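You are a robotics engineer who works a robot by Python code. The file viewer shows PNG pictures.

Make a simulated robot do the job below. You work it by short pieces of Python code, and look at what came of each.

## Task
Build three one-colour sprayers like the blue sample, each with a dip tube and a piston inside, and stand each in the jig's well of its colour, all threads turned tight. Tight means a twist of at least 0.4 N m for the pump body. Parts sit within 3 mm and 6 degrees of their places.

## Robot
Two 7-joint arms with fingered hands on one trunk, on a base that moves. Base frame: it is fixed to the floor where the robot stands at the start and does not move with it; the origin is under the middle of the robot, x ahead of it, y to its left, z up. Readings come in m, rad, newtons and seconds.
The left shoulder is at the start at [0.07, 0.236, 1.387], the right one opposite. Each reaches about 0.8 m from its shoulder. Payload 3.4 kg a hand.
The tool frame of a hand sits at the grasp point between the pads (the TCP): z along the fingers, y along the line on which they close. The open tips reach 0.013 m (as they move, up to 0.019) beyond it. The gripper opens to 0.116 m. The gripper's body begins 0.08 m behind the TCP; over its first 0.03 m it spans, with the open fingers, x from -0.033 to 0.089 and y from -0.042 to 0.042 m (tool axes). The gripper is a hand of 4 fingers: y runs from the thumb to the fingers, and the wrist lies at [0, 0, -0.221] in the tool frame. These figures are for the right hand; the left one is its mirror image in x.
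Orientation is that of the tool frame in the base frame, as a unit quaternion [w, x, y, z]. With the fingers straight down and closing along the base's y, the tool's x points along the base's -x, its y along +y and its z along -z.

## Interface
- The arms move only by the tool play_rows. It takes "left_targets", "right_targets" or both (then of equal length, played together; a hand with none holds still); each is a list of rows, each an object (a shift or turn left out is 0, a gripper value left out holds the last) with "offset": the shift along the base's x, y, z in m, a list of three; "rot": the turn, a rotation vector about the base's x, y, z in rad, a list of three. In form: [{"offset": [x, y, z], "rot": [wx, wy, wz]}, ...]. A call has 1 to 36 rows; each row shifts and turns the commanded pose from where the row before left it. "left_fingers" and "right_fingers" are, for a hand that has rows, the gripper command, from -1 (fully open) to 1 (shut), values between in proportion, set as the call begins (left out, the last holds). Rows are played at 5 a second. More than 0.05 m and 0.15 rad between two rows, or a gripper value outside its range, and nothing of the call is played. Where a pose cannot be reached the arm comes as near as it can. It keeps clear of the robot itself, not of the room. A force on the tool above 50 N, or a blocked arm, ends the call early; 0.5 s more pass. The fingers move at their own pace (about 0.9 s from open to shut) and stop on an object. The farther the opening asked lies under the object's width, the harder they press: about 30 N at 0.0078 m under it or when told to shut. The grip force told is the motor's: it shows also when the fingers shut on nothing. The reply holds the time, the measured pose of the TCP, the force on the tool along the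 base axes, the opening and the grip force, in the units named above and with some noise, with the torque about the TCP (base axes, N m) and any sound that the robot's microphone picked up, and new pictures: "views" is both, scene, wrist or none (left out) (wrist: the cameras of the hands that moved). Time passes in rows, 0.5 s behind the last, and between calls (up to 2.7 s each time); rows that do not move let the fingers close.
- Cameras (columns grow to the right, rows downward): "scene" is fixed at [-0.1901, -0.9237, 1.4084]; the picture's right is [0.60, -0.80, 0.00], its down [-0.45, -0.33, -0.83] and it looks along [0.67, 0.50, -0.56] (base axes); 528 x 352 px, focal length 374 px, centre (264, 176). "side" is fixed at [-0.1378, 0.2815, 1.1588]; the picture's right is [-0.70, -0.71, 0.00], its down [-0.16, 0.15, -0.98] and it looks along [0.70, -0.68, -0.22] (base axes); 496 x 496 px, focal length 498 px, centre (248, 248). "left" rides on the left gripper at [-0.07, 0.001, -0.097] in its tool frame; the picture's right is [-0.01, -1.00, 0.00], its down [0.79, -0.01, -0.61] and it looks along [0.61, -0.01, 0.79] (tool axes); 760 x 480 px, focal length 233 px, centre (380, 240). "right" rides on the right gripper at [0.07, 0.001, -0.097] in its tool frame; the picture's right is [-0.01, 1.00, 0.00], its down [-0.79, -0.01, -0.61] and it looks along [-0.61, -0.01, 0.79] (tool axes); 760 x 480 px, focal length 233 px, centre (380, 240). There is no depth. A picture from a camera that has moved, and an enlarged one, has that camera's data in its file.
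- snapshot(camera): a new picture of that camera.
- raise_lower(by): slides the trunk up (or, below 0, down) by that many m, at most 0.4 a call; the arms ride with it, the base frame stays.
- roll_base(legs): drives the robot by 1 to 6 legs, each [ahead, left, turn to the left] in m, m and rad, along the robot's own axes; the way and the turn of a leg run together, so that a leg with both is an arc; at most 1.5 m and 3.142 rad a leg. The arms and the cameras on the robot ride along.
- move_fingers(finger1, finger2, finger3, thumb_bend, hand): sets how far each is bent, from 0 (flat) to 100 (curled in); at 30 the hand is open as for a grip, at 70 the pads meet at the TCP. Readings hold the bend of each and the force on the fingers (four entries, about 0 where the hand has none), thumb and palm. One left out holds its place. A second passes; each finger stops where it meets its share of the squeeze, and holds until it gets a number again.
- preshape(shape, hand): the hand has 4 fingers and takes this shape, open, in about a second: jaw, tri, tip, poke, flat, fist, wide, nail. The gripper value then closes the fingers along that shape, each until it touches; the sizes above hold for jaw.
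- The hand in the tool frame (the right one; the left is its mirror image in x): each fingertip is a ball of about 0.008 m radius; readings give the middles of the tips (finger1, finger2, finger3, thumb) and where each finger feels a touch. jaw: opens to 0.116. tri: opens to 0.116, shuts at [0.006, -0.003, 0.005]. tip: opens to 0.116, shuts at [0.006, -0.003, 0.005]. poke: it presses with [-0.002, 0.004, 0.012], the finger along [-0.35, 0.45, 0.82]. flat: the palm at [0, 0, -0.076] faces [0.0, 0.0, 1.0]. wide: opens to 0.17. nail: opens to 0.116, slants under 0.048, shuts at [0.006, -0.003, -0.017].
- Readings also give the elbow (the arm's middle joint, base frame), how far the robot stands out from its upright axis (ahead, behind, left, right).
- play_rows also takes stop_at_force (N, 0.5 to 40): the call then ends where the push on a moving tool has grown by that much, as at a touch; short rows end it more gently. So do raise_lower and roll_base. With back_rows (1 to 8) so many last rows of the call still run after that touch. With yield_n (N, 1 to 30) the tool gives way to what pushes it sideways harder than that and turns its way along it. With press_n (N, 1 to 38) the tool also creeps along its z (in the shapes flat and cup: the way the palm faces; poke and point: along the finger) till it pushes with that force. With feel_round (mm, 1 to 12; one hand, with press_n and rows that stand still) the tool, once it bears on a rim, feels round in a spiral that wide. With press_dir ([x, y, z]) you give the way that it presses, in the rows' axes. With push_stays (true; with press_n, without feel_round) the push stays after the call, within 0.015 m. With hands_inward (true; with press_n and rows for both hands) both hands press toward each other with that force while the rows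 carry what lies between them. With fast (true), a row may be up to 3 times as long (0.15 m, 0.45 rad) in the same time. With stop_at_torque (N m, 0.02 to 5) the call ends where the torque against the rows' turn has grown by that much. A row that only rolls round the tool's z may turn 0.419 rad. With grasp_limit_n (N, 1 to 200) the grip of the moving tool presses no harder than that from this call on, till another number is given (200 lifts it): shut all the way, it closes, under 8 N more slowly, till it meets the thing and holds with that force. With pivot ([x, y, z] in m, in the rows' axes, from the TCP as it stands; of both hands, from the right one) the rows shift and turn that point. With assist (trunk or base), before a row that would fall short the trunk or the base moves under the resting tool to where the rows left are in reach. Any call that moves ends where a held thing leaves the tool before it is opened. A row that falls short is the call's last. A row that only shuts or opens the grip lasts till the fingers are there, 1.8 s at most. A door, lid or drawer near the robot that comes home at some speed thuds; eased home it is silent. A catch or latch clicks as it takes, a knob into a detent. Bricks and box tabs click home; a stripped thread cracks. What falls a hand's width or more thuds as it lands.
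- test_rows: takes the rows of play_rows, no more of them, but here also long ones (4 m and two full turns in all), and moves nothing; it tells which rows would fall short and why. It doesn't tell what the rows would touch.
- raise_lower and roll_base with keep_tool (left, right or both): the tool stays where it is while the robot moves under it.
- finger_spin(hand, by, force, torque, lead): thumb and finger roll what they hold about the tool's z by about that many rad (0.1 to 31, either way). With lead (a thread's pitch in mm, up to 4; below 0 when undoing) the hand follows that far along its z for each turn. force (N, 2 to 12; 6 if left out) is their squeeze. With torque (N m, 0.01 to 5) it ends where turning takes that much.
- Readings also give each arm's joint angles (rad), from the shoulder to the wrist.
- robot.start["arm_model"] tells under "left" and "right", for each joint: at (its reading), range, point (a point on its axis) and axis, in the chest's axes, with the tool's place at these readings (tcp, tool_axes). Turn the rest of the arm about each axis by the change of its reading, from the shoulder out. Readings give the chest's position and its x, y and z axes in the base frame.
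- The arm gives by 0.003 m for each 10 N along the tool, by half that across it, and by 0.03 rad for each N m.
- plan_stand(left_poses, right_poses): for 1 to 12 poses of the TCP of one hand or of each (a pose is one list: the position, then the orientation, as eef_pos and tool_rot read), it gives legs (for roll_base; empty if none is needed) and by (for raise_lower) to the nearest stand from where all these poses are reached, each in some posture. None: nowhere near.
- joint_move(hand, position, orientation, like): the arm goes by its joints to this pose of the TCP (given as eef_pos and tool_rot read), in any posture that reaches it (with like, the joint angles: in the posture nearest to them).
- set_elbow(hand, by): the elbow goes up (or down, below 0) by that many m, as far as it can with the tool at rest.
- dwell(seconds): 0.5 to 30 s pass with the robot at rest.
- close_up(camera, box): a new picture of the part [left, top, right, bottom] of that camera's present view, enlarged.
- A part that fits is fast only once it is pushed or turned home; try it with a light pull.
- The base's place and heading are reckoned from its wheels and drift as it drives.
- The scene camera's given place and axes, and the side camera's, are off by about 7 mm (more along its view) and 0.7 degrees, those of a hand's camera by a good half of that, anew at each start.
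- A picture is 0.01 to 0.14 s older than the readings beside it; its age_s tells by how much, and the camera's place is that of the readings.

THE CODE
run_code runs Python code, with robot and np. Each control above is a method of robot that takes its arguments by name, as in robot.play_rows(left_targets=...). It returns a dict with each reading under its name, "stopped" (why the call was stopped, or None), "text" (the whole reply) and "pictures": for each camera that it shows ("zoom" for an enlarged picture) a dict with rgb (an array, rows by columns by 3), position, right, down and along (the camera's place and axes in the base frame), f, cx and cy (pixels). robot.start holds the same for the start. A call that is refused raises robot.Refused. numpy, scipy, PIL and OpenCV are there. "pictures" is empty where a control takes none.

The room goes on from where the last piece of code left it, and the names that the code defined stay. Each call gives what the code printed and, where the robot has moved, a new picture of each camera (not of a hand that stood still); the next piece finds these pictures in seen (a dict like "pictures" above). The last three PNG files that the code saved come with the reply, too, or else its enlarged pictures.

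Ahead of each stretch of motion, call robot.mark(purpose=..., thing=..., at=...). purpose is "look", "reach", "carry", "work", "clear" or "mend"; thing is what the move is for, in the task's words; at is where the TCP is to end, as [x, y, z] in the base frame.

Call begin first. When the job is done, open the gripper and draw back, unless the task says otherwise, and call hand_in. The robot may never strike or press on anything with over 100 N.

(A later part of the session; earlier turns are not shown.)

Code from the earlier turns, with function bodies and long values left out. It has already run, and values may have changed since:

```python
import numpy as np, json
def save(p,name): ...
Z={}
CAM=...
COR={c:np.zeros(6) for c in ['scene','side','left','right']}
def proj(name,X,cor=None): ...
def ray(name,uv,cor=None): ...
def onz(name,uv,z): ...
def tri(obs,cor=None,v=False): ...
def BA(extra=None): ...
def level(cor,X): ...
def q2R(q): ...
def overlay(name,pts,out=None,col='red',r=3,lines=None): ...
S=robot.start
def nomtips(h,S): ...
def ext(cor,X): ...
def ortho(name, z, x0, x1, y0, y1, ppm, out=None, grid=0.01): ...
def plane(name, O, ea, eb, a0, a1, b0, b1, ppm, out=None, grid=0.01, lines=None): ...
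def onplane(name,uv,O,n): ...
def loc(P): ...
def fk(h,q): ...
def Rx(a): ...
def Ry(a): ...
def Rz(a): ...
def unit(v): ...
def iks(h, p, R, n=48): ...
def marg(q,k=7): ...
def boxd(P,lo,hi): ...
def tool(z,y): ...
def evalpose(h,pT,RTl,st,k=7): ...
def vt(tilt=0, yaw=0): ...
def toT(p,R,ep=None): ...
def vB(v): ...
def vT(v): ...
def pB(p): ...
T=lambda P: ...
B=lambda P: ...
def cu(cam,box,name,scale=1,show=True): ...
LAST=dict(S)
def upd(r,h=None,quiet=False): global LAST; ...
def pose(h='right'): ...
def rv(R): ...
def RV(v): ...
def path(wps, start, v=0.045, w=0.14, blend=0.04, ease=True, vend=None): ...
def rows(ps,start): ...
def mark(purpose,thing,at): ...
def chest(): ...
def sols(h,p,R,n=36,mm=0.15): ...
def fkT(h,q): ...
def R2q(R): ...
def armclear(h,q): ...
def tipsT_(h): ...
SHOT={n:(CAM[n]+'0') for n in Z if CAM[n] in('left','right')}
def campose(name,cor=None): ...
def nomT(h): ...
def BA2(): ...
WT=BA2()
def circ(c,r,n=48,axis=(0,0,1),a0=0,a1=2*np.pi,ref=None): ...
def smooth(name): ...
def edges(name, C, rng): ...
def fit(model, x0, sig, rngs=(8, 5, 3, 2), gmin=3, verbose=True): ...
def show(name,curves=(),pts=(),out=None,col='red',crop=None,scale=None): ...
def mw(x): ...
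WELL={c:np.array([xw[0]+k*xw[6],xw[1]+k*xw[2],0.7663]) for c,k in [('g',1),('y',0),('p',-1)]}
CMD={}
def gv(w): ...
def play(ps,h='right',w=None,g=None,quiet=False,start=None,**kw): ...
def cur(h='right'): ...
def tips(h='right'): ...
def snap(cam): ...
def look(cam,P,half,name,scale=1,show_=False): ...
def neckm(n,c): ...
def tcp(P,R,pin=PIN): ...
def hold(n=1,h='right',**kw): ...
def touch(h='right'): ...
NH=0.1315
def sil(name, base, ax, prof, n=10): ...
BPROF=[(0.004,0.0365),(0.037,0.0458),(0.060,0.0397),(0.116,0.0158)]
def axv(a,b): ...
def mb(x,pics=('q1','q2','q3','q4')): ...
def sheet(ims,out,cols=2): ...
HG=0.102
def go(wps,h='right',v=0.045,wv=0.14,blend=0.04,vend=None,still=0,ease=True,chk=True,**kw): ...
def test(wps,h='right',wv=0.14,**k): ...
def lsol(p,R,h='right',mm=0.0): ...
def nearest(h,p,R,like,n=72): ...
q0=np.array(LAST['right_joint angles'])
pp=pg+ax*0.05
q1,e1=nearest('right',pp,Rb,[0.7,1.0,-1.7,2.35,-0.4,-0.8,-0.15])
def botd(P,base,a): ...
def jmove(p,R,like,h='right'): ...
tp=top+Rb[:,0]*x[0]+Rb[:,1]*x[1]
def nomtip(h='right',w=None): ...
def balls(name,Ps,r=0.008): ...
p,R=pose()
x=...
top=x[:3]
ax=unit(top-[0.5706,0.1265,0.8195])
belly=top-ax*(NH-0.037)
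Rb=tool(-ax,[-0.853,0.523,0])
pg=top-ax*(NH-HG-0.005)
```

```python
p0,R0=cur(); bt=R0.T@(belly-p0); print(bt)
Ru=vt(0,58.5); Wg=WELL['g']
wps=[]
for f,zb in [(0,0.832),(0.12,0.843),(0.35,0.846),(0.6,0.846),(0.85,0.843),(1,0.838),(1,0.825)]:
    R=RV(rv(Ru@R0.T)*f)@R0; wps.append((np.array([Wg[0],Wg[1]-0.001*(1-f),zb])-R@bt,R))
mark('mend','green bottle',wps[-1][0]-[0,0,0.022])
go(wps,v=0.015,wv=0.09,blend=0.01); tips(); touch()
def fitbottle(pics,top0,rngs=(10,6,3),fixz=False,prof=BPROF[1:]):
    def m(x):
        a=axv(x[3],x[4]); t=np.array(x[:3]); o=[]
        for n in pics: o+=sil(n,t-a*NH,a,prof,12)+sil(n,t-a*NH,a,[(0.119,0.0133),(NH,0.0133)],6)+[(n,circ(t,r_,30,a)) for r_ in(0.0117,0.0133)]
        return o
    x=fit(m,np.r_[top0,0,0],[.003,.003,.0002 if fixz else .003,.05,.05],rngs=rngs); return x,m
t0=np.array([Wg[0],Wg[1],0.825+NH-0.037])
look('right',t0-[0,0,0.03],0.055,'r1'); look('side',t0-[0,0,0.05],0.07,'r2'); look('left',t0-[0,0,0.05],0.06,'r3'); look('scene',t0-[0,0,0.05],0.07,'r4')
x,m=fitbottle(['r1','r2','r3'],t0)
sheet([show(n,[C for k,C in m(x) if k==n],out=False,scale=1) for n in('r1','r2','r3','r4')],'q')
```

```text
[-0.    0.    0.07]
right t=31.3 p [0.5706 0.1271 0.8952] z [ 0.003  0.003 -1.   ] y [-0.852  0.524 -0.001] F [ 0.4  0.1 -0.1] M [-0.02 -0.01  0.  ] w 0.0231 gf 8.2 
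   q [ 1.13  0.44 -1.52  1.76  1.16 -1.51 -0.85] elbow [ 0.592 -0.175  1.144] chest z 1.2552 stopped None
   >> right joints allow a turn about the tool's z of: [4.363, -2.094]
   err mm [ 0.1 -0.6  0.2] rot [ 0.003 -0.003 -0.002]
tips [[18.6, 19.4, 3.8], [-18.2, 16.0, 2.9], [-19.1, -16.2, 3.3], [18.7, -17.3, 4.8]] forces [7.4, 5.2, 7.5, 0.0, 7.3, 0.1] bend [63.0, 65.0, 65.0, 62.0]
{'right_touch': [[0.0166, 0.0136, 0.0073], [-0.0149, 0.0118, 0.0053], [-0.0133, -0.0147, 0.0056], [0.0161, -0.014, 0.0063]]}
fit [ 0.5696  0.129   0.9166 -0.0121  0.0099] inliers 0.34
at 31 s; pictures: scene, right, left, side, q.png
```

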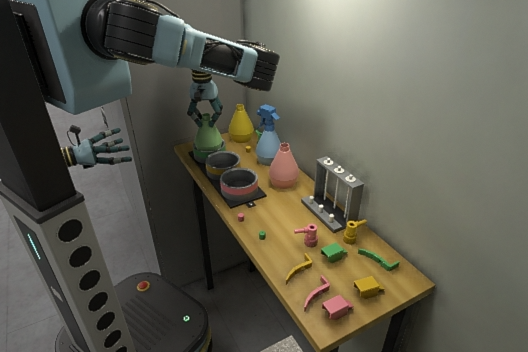

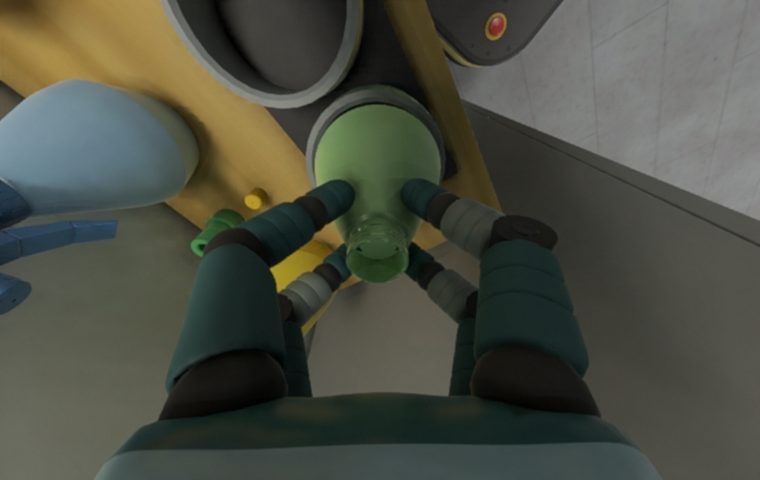

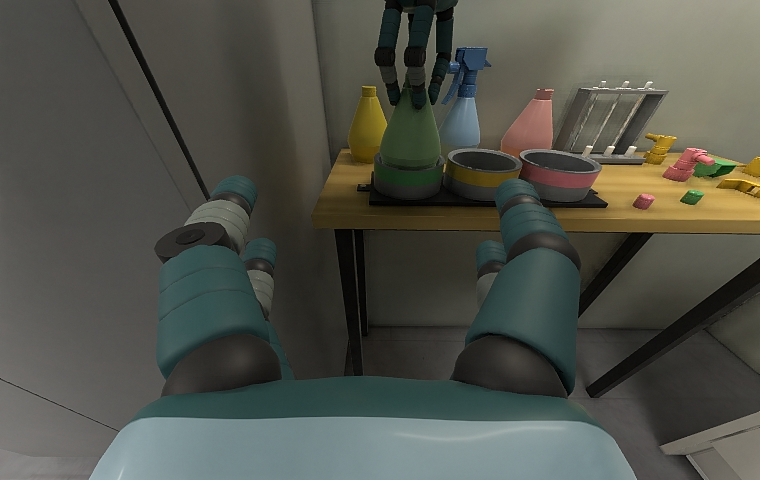

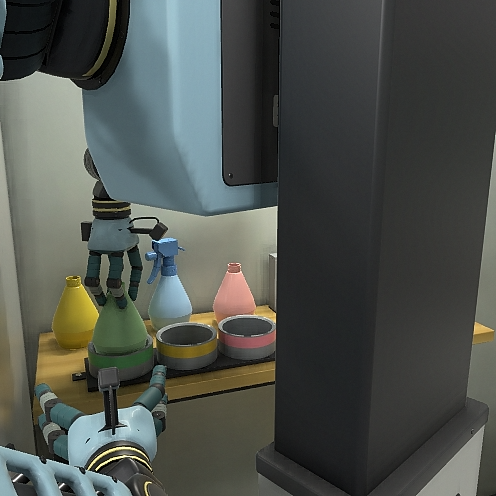

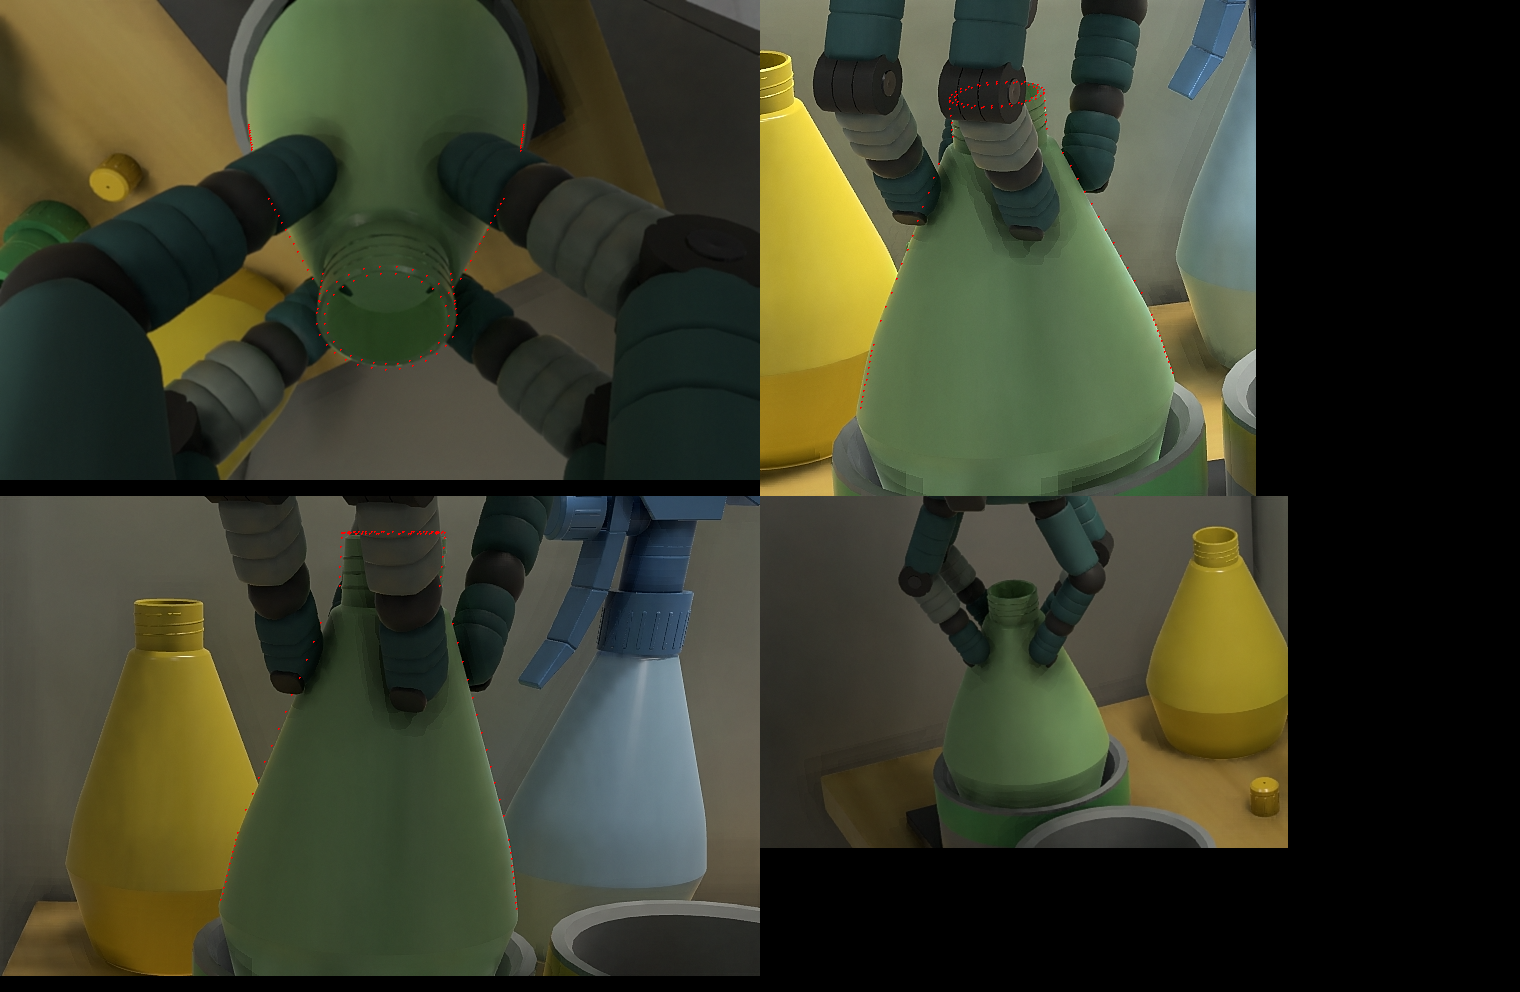

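```python
p0,R0=cur()
r=go([(p0+[0.0008,0,-0.026],R0)],v=0.005,ease=False,stop_at_force=8); tips(); touch()
look('side',[Wg[0],Wg[1],0.85],0.07,'r2'); look('scene',[Wg[0],Wg[1],0.85],0.07,'r4')
x,m=fitbottle(['r2','r4'],[Wg[0],Wg[1],0.899])
sheet([show(n,[C for k,C in m(x) if k==n],out=False,scale=1) for n in('r2','r4')],'q')
```

```text
right t=33.1 p [0.5715 0.1267 0.878 ] z [ 0.003  0.003 -1.   ] y [-0.852  0.524 -0.001] F [-0.3  0.3  1.4] M [-0.01 -0.07 -0.01] w 0.0221 gf 12.2 
   q [ 1.11  0.43 -1.53  1.72  1.13 -1.48 -0.86] elbow [ 0.591 -0.175  1.138] chest z 1.255 stopped stopped in row 6 (right hand): the force on the tool changed by as much as was asked; the commanded pose now lies on the row's line, as far along as the tool got
   >> right joints allow a turn about the tool's z of: [4.538, -2.094] | stopped in row 6 (right hand): the force on the tool changed by as much as was asked; the commanded pose now lies on the row's line, as far along as the tool got
tips [[19.1, 18.1, 4.1], [-18.2, 16.0, 2.9], [-18.8, -16.2, 2.4], [18.7, -17.3, 4.8]] forces [9.8, 8.4, 10.1, 0.1, 11.3, 0.0] bend [63.0, 65.0, 65.0, 62.0]
{'right_touch': [[0.0159, 0.0143, 0.007], [-0.015, 0.0136, 0.0075], [-0.014, -0.0153, 0.0088], [0.0151, -0.0144, 0.008]]}
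fit [ 0.5704  0.129   0.8994 -0.006   0.0006] inliers 0.43
at 33 s; pictures: scene, right, side, q.png
```

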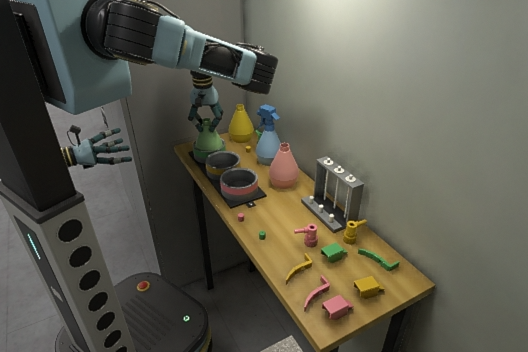

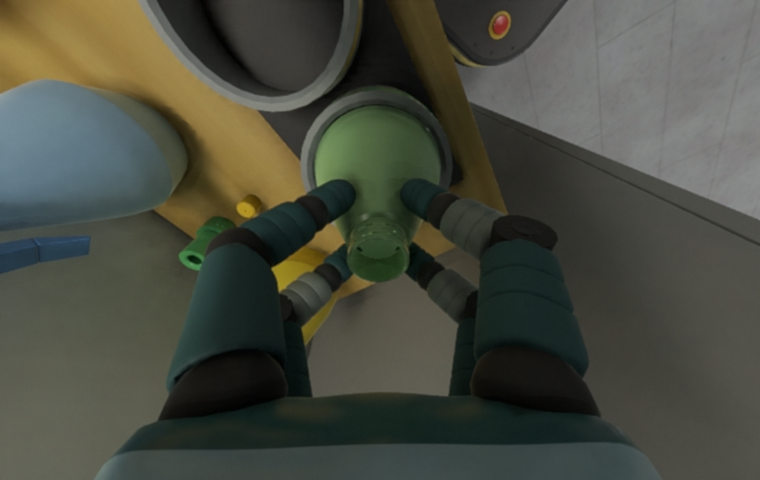

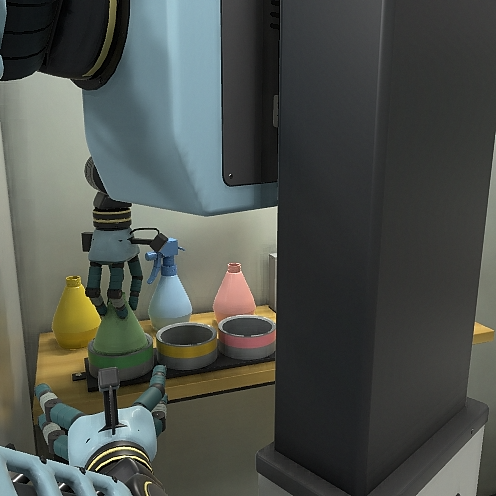

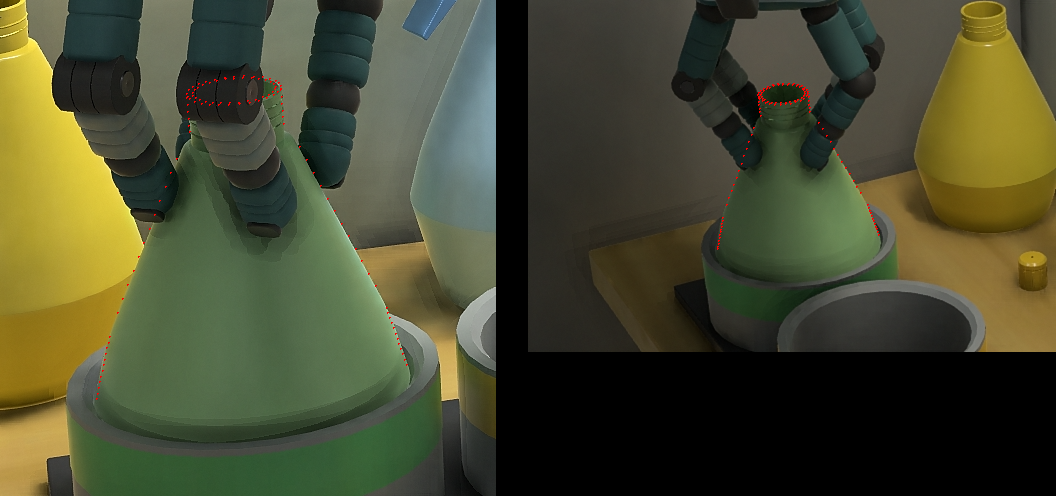

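```python
mark('work','green bottle',cur()[0])
r=hold(4,press_n=15); tips(); print(r.get('right_mean force'))
p0,R0=cur()
r=play([(p0,Rz(-0.06*k)@R0) for k in(1,2,3)],stop_at_torque=0.15); tips(); touch()
```

```text
right t=34.5 p [0.5701 0.127  0.878 ] z [ 0.008  0.007 -1.   ] y [-0.851  0.526 -0.003] F [ 0.8 -1.5 16.4] M [-0.01 -0.1   0.  ] w 0.024 gf 11.7 
   q [ 1.1   0.43 -1.54  1.72  1.12 -1.47 -0.86] elbow [ 0.591 -0.175  1.138] chest z 1.2547 stopped None
   >> right joints allow a turn about the tool's z of: [4.538, -2.094]
tips [[19.1, 18.1, 4.1], [-18.2, 16.0, 2.9], [-18.8, -16.2, 2.4], [18.7, -17.3, 4.8]] forces [12.0, 10.6, 14.7, 0.0, 13.3, 0.0] bend [63.0, 65.0, 65.0, 62.0]
[0.21, -0.79, 11.97]
right t=35.5 p [0.5705 0.1284 0.8768] z [ 0.007  0.001 -1.   ] y [-0.834  0.552 -0.006] F [ 0.1 -1.3  3. ] M [-0.04 -0.09 -0.01] w 0.0228 gf 11.1 
   q [ 1.1   0.43 -1.53  1.72  1.12 -1.48 -0.83] elbow [ 0.592 -0.172  1.139] chest z 1.2548 stopped stopped in row 3 (right hand): the torque grew by the amount asked; the commanded pose is now the measured one
   >> right joints allow a turn about the tool's z of: [4.538, -2.269] | stopped in row 3 (right hand): the torque grew by the amount asked; the commanded pose is now the measured one
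tips [[19.1, 18.1, 4.1], [-18.2, 16.0, 2.9], [-18.8, -16.2, 2.4], [18.7, -17.3, 4.8]] forces [9.5, 8.9, 10.3, 0.0, 12.0, 0.1] bend [63.0, 65.0, 65.0, 62.0]
{'right_touch': [[0.0162, 0.0142, 0.0074], [-0.0151, 0.0128, 0.0078], [-0.0141, -0.0142, 0.0083], [0.0151, -0.0168, 0.0075]]}
at 36 s; pictures: scene, side
```

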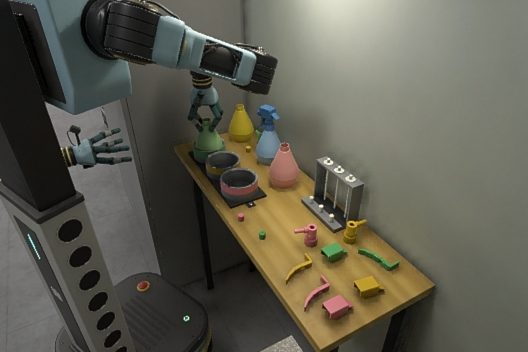

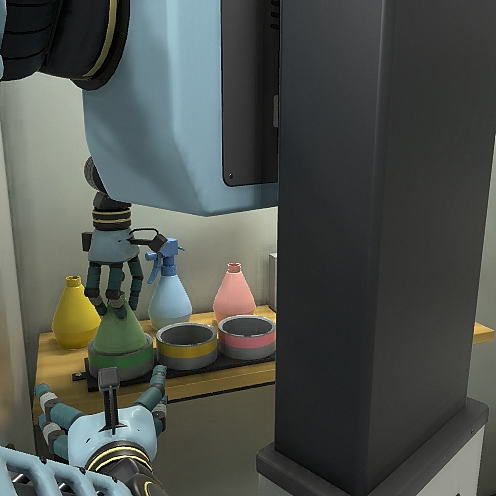

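```python
p,R=pose()
look('scene',p+[0,0,0.06],0.1,'r4'); look('side',p+[0,0,0.07],0.1,'r2')
a=plane('r4',p+R[:,0]*0.019,-R[:,1],[0,0,1],-0.08,0.08,-0.03,0.15,4000)
b=plane('r2',p,R[:,0],[0,0,1],-0.08,0.11,-0.03,0.15,4000)
sheet([a,b],'q')
o=campose('S1')[0]; v=WT['t1']-o; v[2]=0; v=unit(v)
a=plane('s2',WT['t1']*[1,1,0],[v[1],-v[0],0],[0,0,1],-0.03,0.03,0.875,0.91,10000,grid=0.005)
o=campose('n1')[0]; v=WT['t1']-o; v[2]=0; v=unit(v)
look('left',WT['t1']-[0,0,0.01],0.03,'r3')
b=plane('r3',WT['t1']*[1,1,0],[v[1],-v[0],0],[0,0,1],-0.03,0.03,0.875,0.91,10000,grid=0.005)
look('left',WT['pi2']-[0,0,0.01],0.03,'r1'); v=WT['pi2']-o; v[2]=0; v=unit(v)
c_=plane('r1',WT['pi2']*[1,1,0],[v[1],-v[0],0],[0,0,1],-0.03,0.03,0.762,0.797,10000,grid=0.005)
look('scene',WT['t2']-[0,0,0.01],0.03,'r5'); o=campose('r5')[0]; v=WT['t2']-o; v[2]=0; v=unit(v)
d_=plane('r5',WT['t2']*[1,1,0],[v[1],-v[0],0],[0,0,1],-0.03,0.03,0.875,0.91,10000,grid=0.005)
sheet([a,b,c_,d_],'q2')
```

```text
at 36 s; pictures: q.png, q2.png
```

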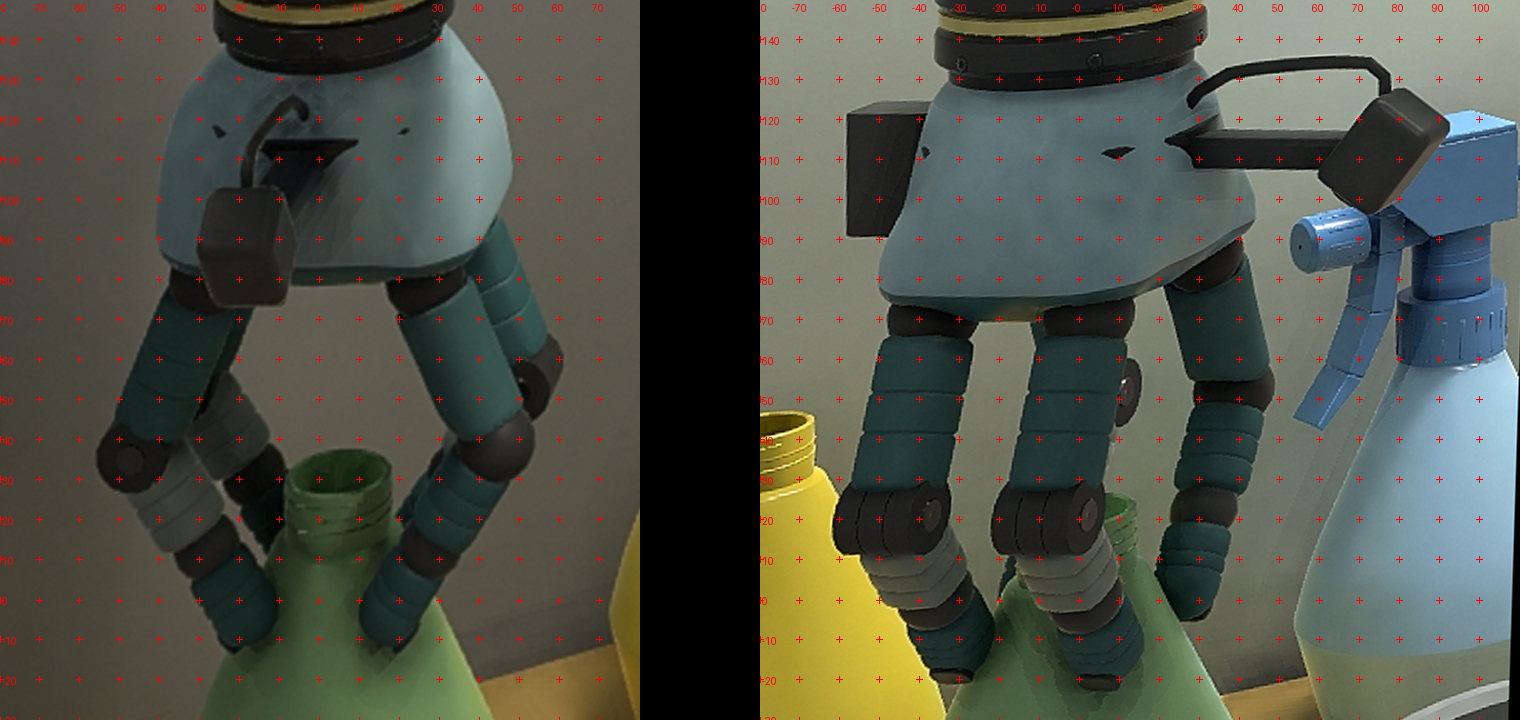

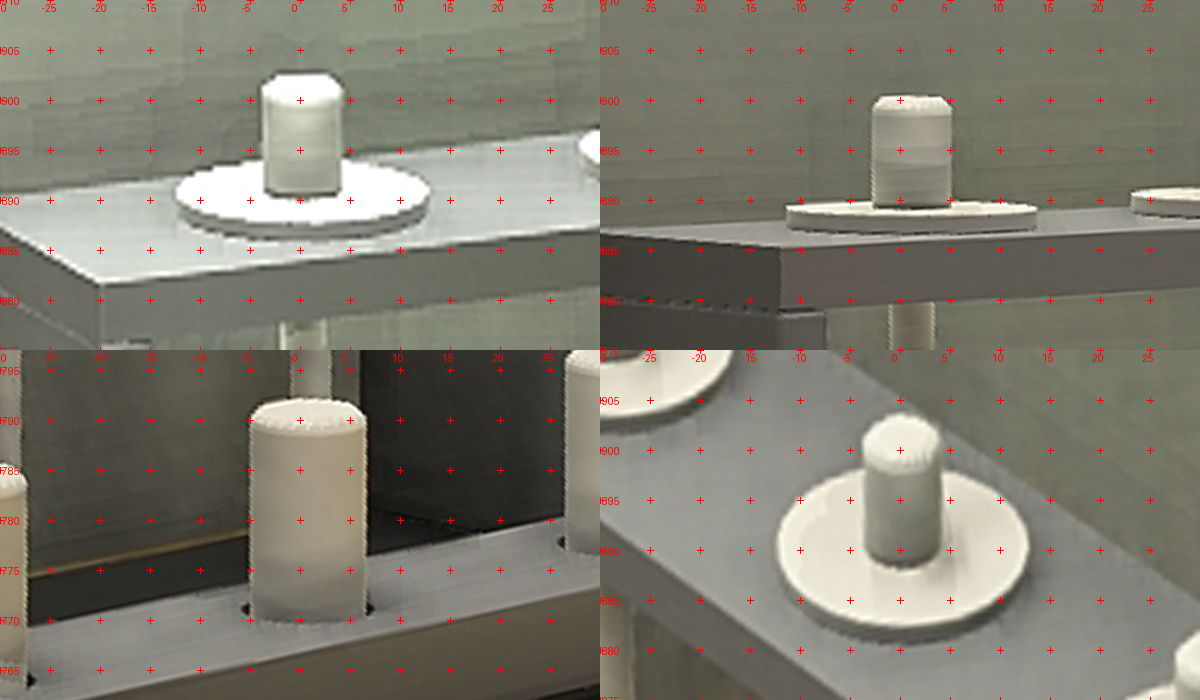

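```python
FAR=np.array([-0.019,0,0.005]); Rv=vt(0,0)
TUB=[np.array([WT[k][0],WT[k][1],0.9013]) for k in('t1','t2','t3')]
p0,R0=cur()
mark('clear','green bottle',p0+[0,0,0.05])
go([(p0+[0,0,0.003],R0),(p0+[0,-0.005,0.052],R0),(np.array([0.575,0.05,0.94]),vt(0,45))],w=0.04,blend=0.02,vend=[1],quiet=True) if False else None
pt=tcp(TUB[0]-[0,0,0.003],Rv,FAR)
wps=[(p0+[0,0,0.055],R0),(np.array([0.585,-0.08,0.94]),vt(0,28)),(pt+[-0.02,0.01,0.04],Rv),(pt+[0,0,0.022],Rv)]
mark('reach','dip tube',pt)
go(wps,w=0.036,blend=[0.02,0.06,0.02,0.02]); tips()
look('right',TUB[0],0.03,'t1a',1.5)
def stubm(n,t): return [(n,circ(t-[0,0,0.011],0.0125,40)),(n,circ(t-[0,0,0.001],0.004,16))]+sil(n,t-[0,0,0.011],[0,0,1],[(0,0.004),(0.01,0.004)],6)
x=fit(lambda x:stubm('t1a',np.array([x[0],x[1],0.9013])),TUB[0][:2],[.003]*2,rngs=(14,8,4))
show('t1a',[C for _,C in stubm('t1a',np.array([x[0],x[1],0.9013]))]+balls('t1a',nomtip(),0.0075))
```

```text
right t=39.8 p [ 0.742  -0.2622  0.9239] z [ 0.002 -0.002 -1.   ] y [ 0.001  1.    -0.002] F [ 0.2  0.2 -0.4] M [0.   0.02 0.01] w 0.0351 gf 0.0 
   q [ 0.96  1.49 -1.25  1.73  1.48 -1.29 -0.9 ] elbow [ 0.493 -0.421  1.234] chest z 1.2545 stopped None
   >> right joints allow a turn about the tool's z of: [3.84, -2.094]
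   err mm [ 1.   0.1 -1.4] rot [-0.002 -0.002 -0.001]
tips [[18.8, 25.8, 3.6], [-19.1, 25.4, 5.4], [-19.5, -26.2, 4.1], [18.2, -26.2, 4.8]] forces [0.0, 0.0, 0.0, 0.1, 0.0, 0.1] bend [58.0, 58.0, 58.0, 58.0]
fit [ 0.7613 -0.2638] inliers 0.51
at 40 s; pictures: scene, right, left, side, t1a.png
```

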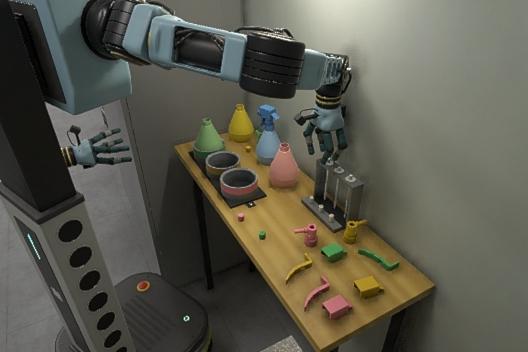

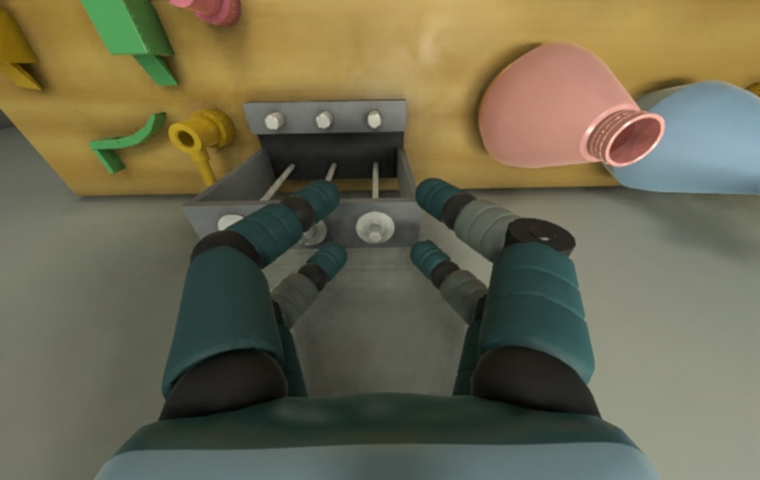

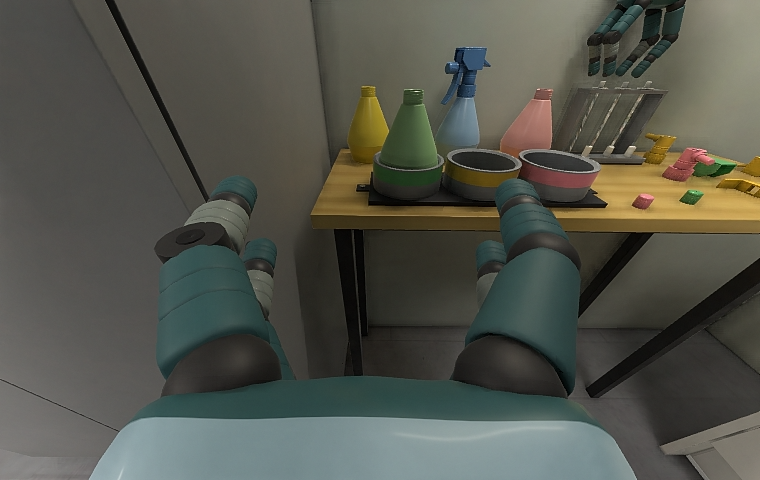

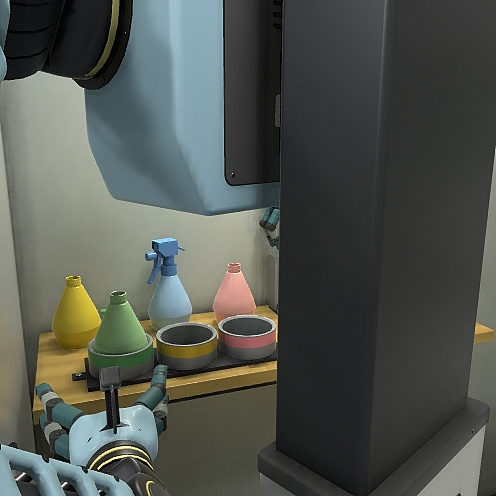

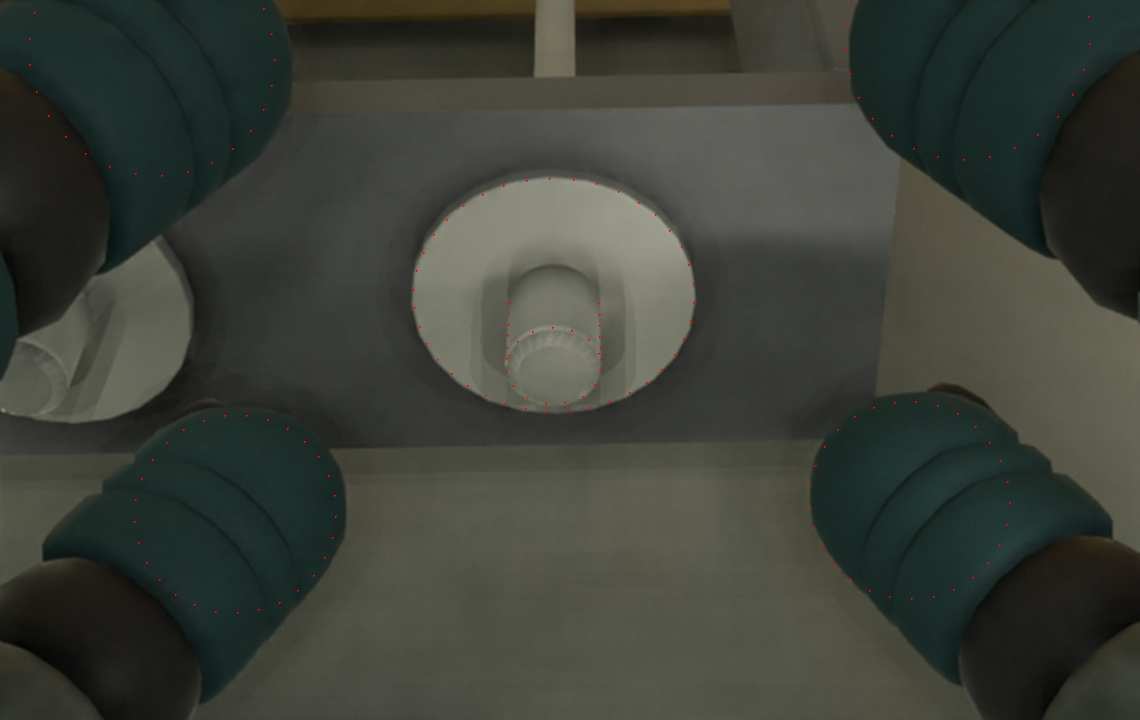

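```python
t=np.array([0.7599,-0.2623,0.9013])
look('scene',t+[-0.015,0,0.012],0.04,'t1b',2); look('left',t+[-0.015,0,0.012],0.035,'t1c',1.5)
show('t1b',[C for _,C in stubm('t1b',t)]+balls('t1b',nomtip(),0.008)); show('t1c',[C for _,C in stubm('t1c',t)]+balls('t1c',nomtip(),0.008))
```

```text
at 40 s; pictures: t1b.png, t1c.png
```

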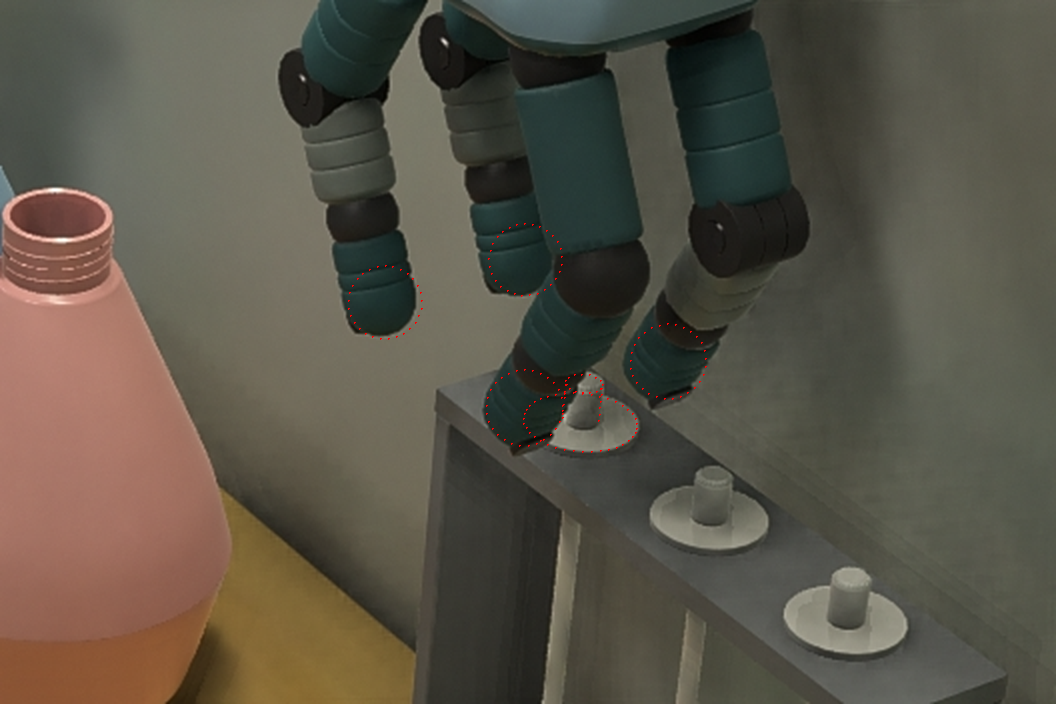

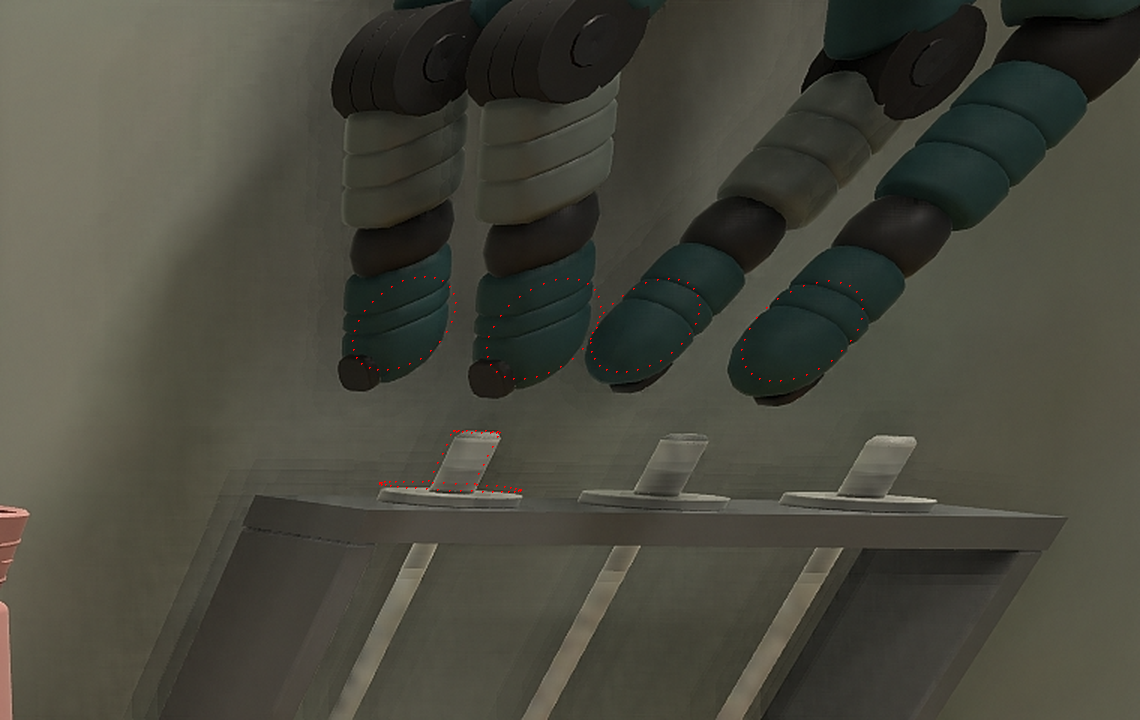

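```python
def goto_meas(p,R,h='right',**kw):
    # aim so that the measured pose, not the commanded one, comes to p
    pm,Rm=pose(h); pc,Rc_=cur(h); return go([(np.array(p)+(pc-pm),R)],h,**kw)
stub=np.array([0.7603,-0.2637,0.9023])
pt=stub+[0.019*-1,0,0]; pt[2]=0.9048
goto_meas(pt,Rv,v=0.012,w=0.015)
look('right',stub,0.02,'t1d',1); look('left',t+[-0.01,0,0.0],0.02,'t1e',1)
x=fit(lambda x:stubm('t1d',np.array([x[0],x[1],0.9023])),stub[:2],[.003]*2,rngs=(14,8,4))
sheet([show('t1d',[C for _,C in stubm('t1d',np.array([x[0],x[1],0.9023]))]+balls('t1d',nomtip(),0.008),out=False),show('t1e',out=False)],'q')
print(nomtip()[1:3].mean(0))
```

```text
right t=41.0 p [ 0.7399 -0.2651  0.9047] z [ 0.  0. -1.] y [0.001 1.    0.   ] F [-1.5 -0.2 -0.1] M [ 0.   -0.01  0.01] w 0.0151 gf 0.1 
   q [ 0.92  1.47 -1.27  1.7   1.46 -1.24 -0.91] elbow [ 0.497 -0.415  1.227] chest z 1.2545 stopped None
   >> right joints allow a turn about the tool's z of: [3.84, -2.094]
   err mm [-0.3 -1.3 -1.5] rot [ 0.     0.    -0.001]
fit [ 0.7603 -0.2622] inliers 0.66
[ 0.7589 -0.2651  0.8997]
at 41 s; pictures: scene, right, side, q.png
```

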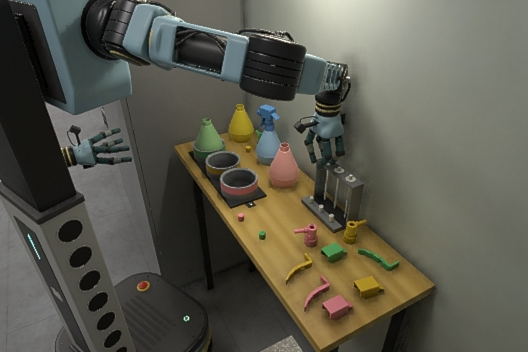

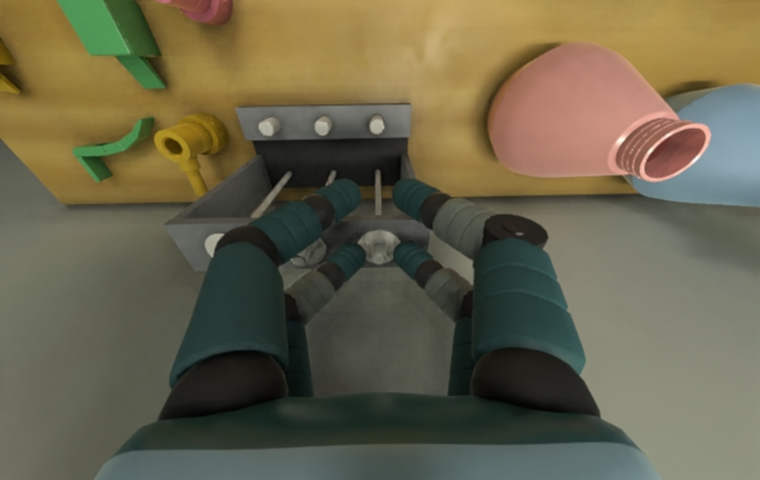

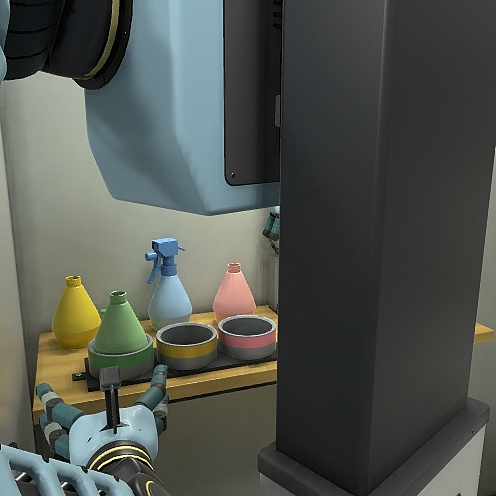

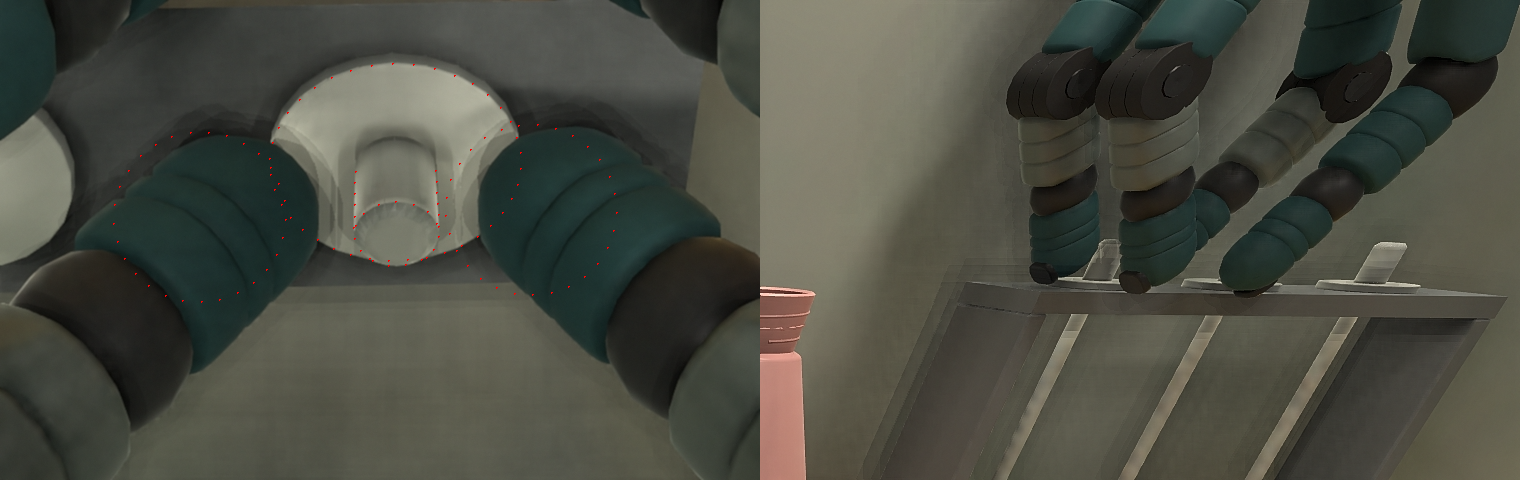

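```python
MOUNT={}
for h in('left','right'):
    pc=S['pictures'][h]; R=q2R(S[h+'_tool_rot']); Rn=np.array([pc['right'],pc['down'],pc['along']]).T
    u,s_,v_=np.linalg.svd(R.T@Rn); MOUNT[h]=(R.T@(pc['position']-np.array(S[h+'_eef_pos'])),u@v_); print(h,MOUNT[h])
_campose=campose
def campose(name,cor=None):
    p=Z[name]
    if 'tool' in p:
        P,R=p['tool']; cam=CAM[name]; c=COR[cam]+p.get('adj',0); t,Q=MOUNT[cam]
        return P+R@(t+Q@c[:3]), R@Q@RV(c[3:])
    return _campose(name,cor)
_cu=cu
def cu(cam,box,name,scale=1,show=True):
    p=_cu(cam,box,name,scale,show)
    if cam=='right': p['tool']=tuple(a.copy() for a in cur(cam))
    SHOT.pop(name,None)
    return p
def nomtip(h='right',w=None):
    p,R=cur(h); y=(w if w is not None else LAST[h+'_gripper_width'])/2+0.008; m=1 if h=='right' else -1
    return np.array([p+R@np.array(t) for t in [[m*.019,y,.005],[-m*.019,y,.005],[-m*.019,-y,.005],[m*.019,-y,.005]]])
p,R=cur(); print(p)
look('right',p+R@[0,0,0.005],0.03,'t1d',2)
x=fit(lambda x:stubm('t1d',p+R@x),[-0.019,0,0.002],[.003,.003,.003],rngs=(14,8,4,2))
x=fit(lambda x:stubm('t1d',p+R@np.r_[x,0.002]),[-0.019,0],[.003,.003],rngs=(14,8,4))
show('t1d',[C for _,C in stubm('t1d',p+R@np.r_[x,0.002])]+balls('t1d',nomtip(),0.008))
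```

```text
left (array([-0.07  , -0.001 , -0.0964]), array([[-0.0091,  0.7936,  0.6084],
       [-1.    , -0.0068, -0.006 ],
       [-0.0006, -0.6084,  0.7936]]))
right (array([ 0.0708, -0.0019, -0.097 ]), array([[-0.0093, -0.7943, -0.6074],
       [ 1.    , -0.0063, -0.0071],
       [ 0.0018, -0.6074,  0.7944]]))
[ 0.7403 -0.2638  0.9062]
fit [-0.0193 -0.0009  0.0015] inliers 0.66
fit [-0.0197 -0.0009] inliers 0.65
at 41 s; pictures: t1d.png
```

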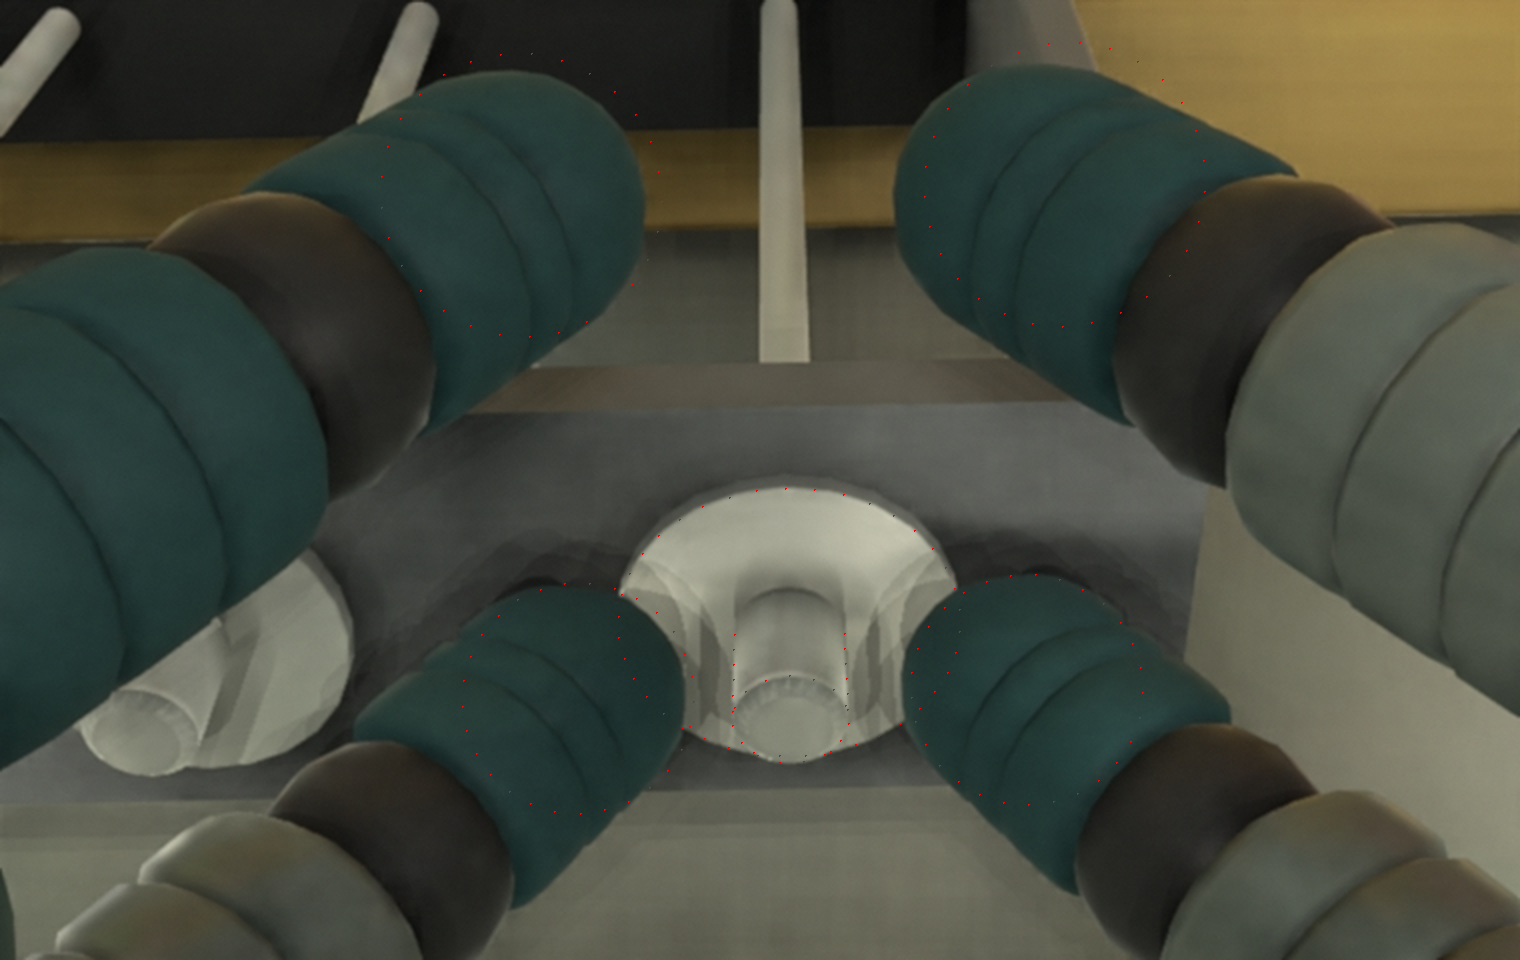

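```python
Qr=np.array([[-0.0092,-0.794,-0.6079],[1,-0.0065,-0.0066],[0.0012,-0.6079,0.794]]); u,s_,v_=np.linalg.svd(Qr); MOUNT['right']=(np.array([0.07,0.001,-0.097]),u@v_)
cu('right',[130,60,430,250],'u1',2); overlay('u1',list(WT.values()),r=5)
cu('right',[480,60,760,237],'u2',1); overlay('u2',list(WT.values()),r=5)
```

```text
at 41 s; pictures: u1.png, u2.png
```

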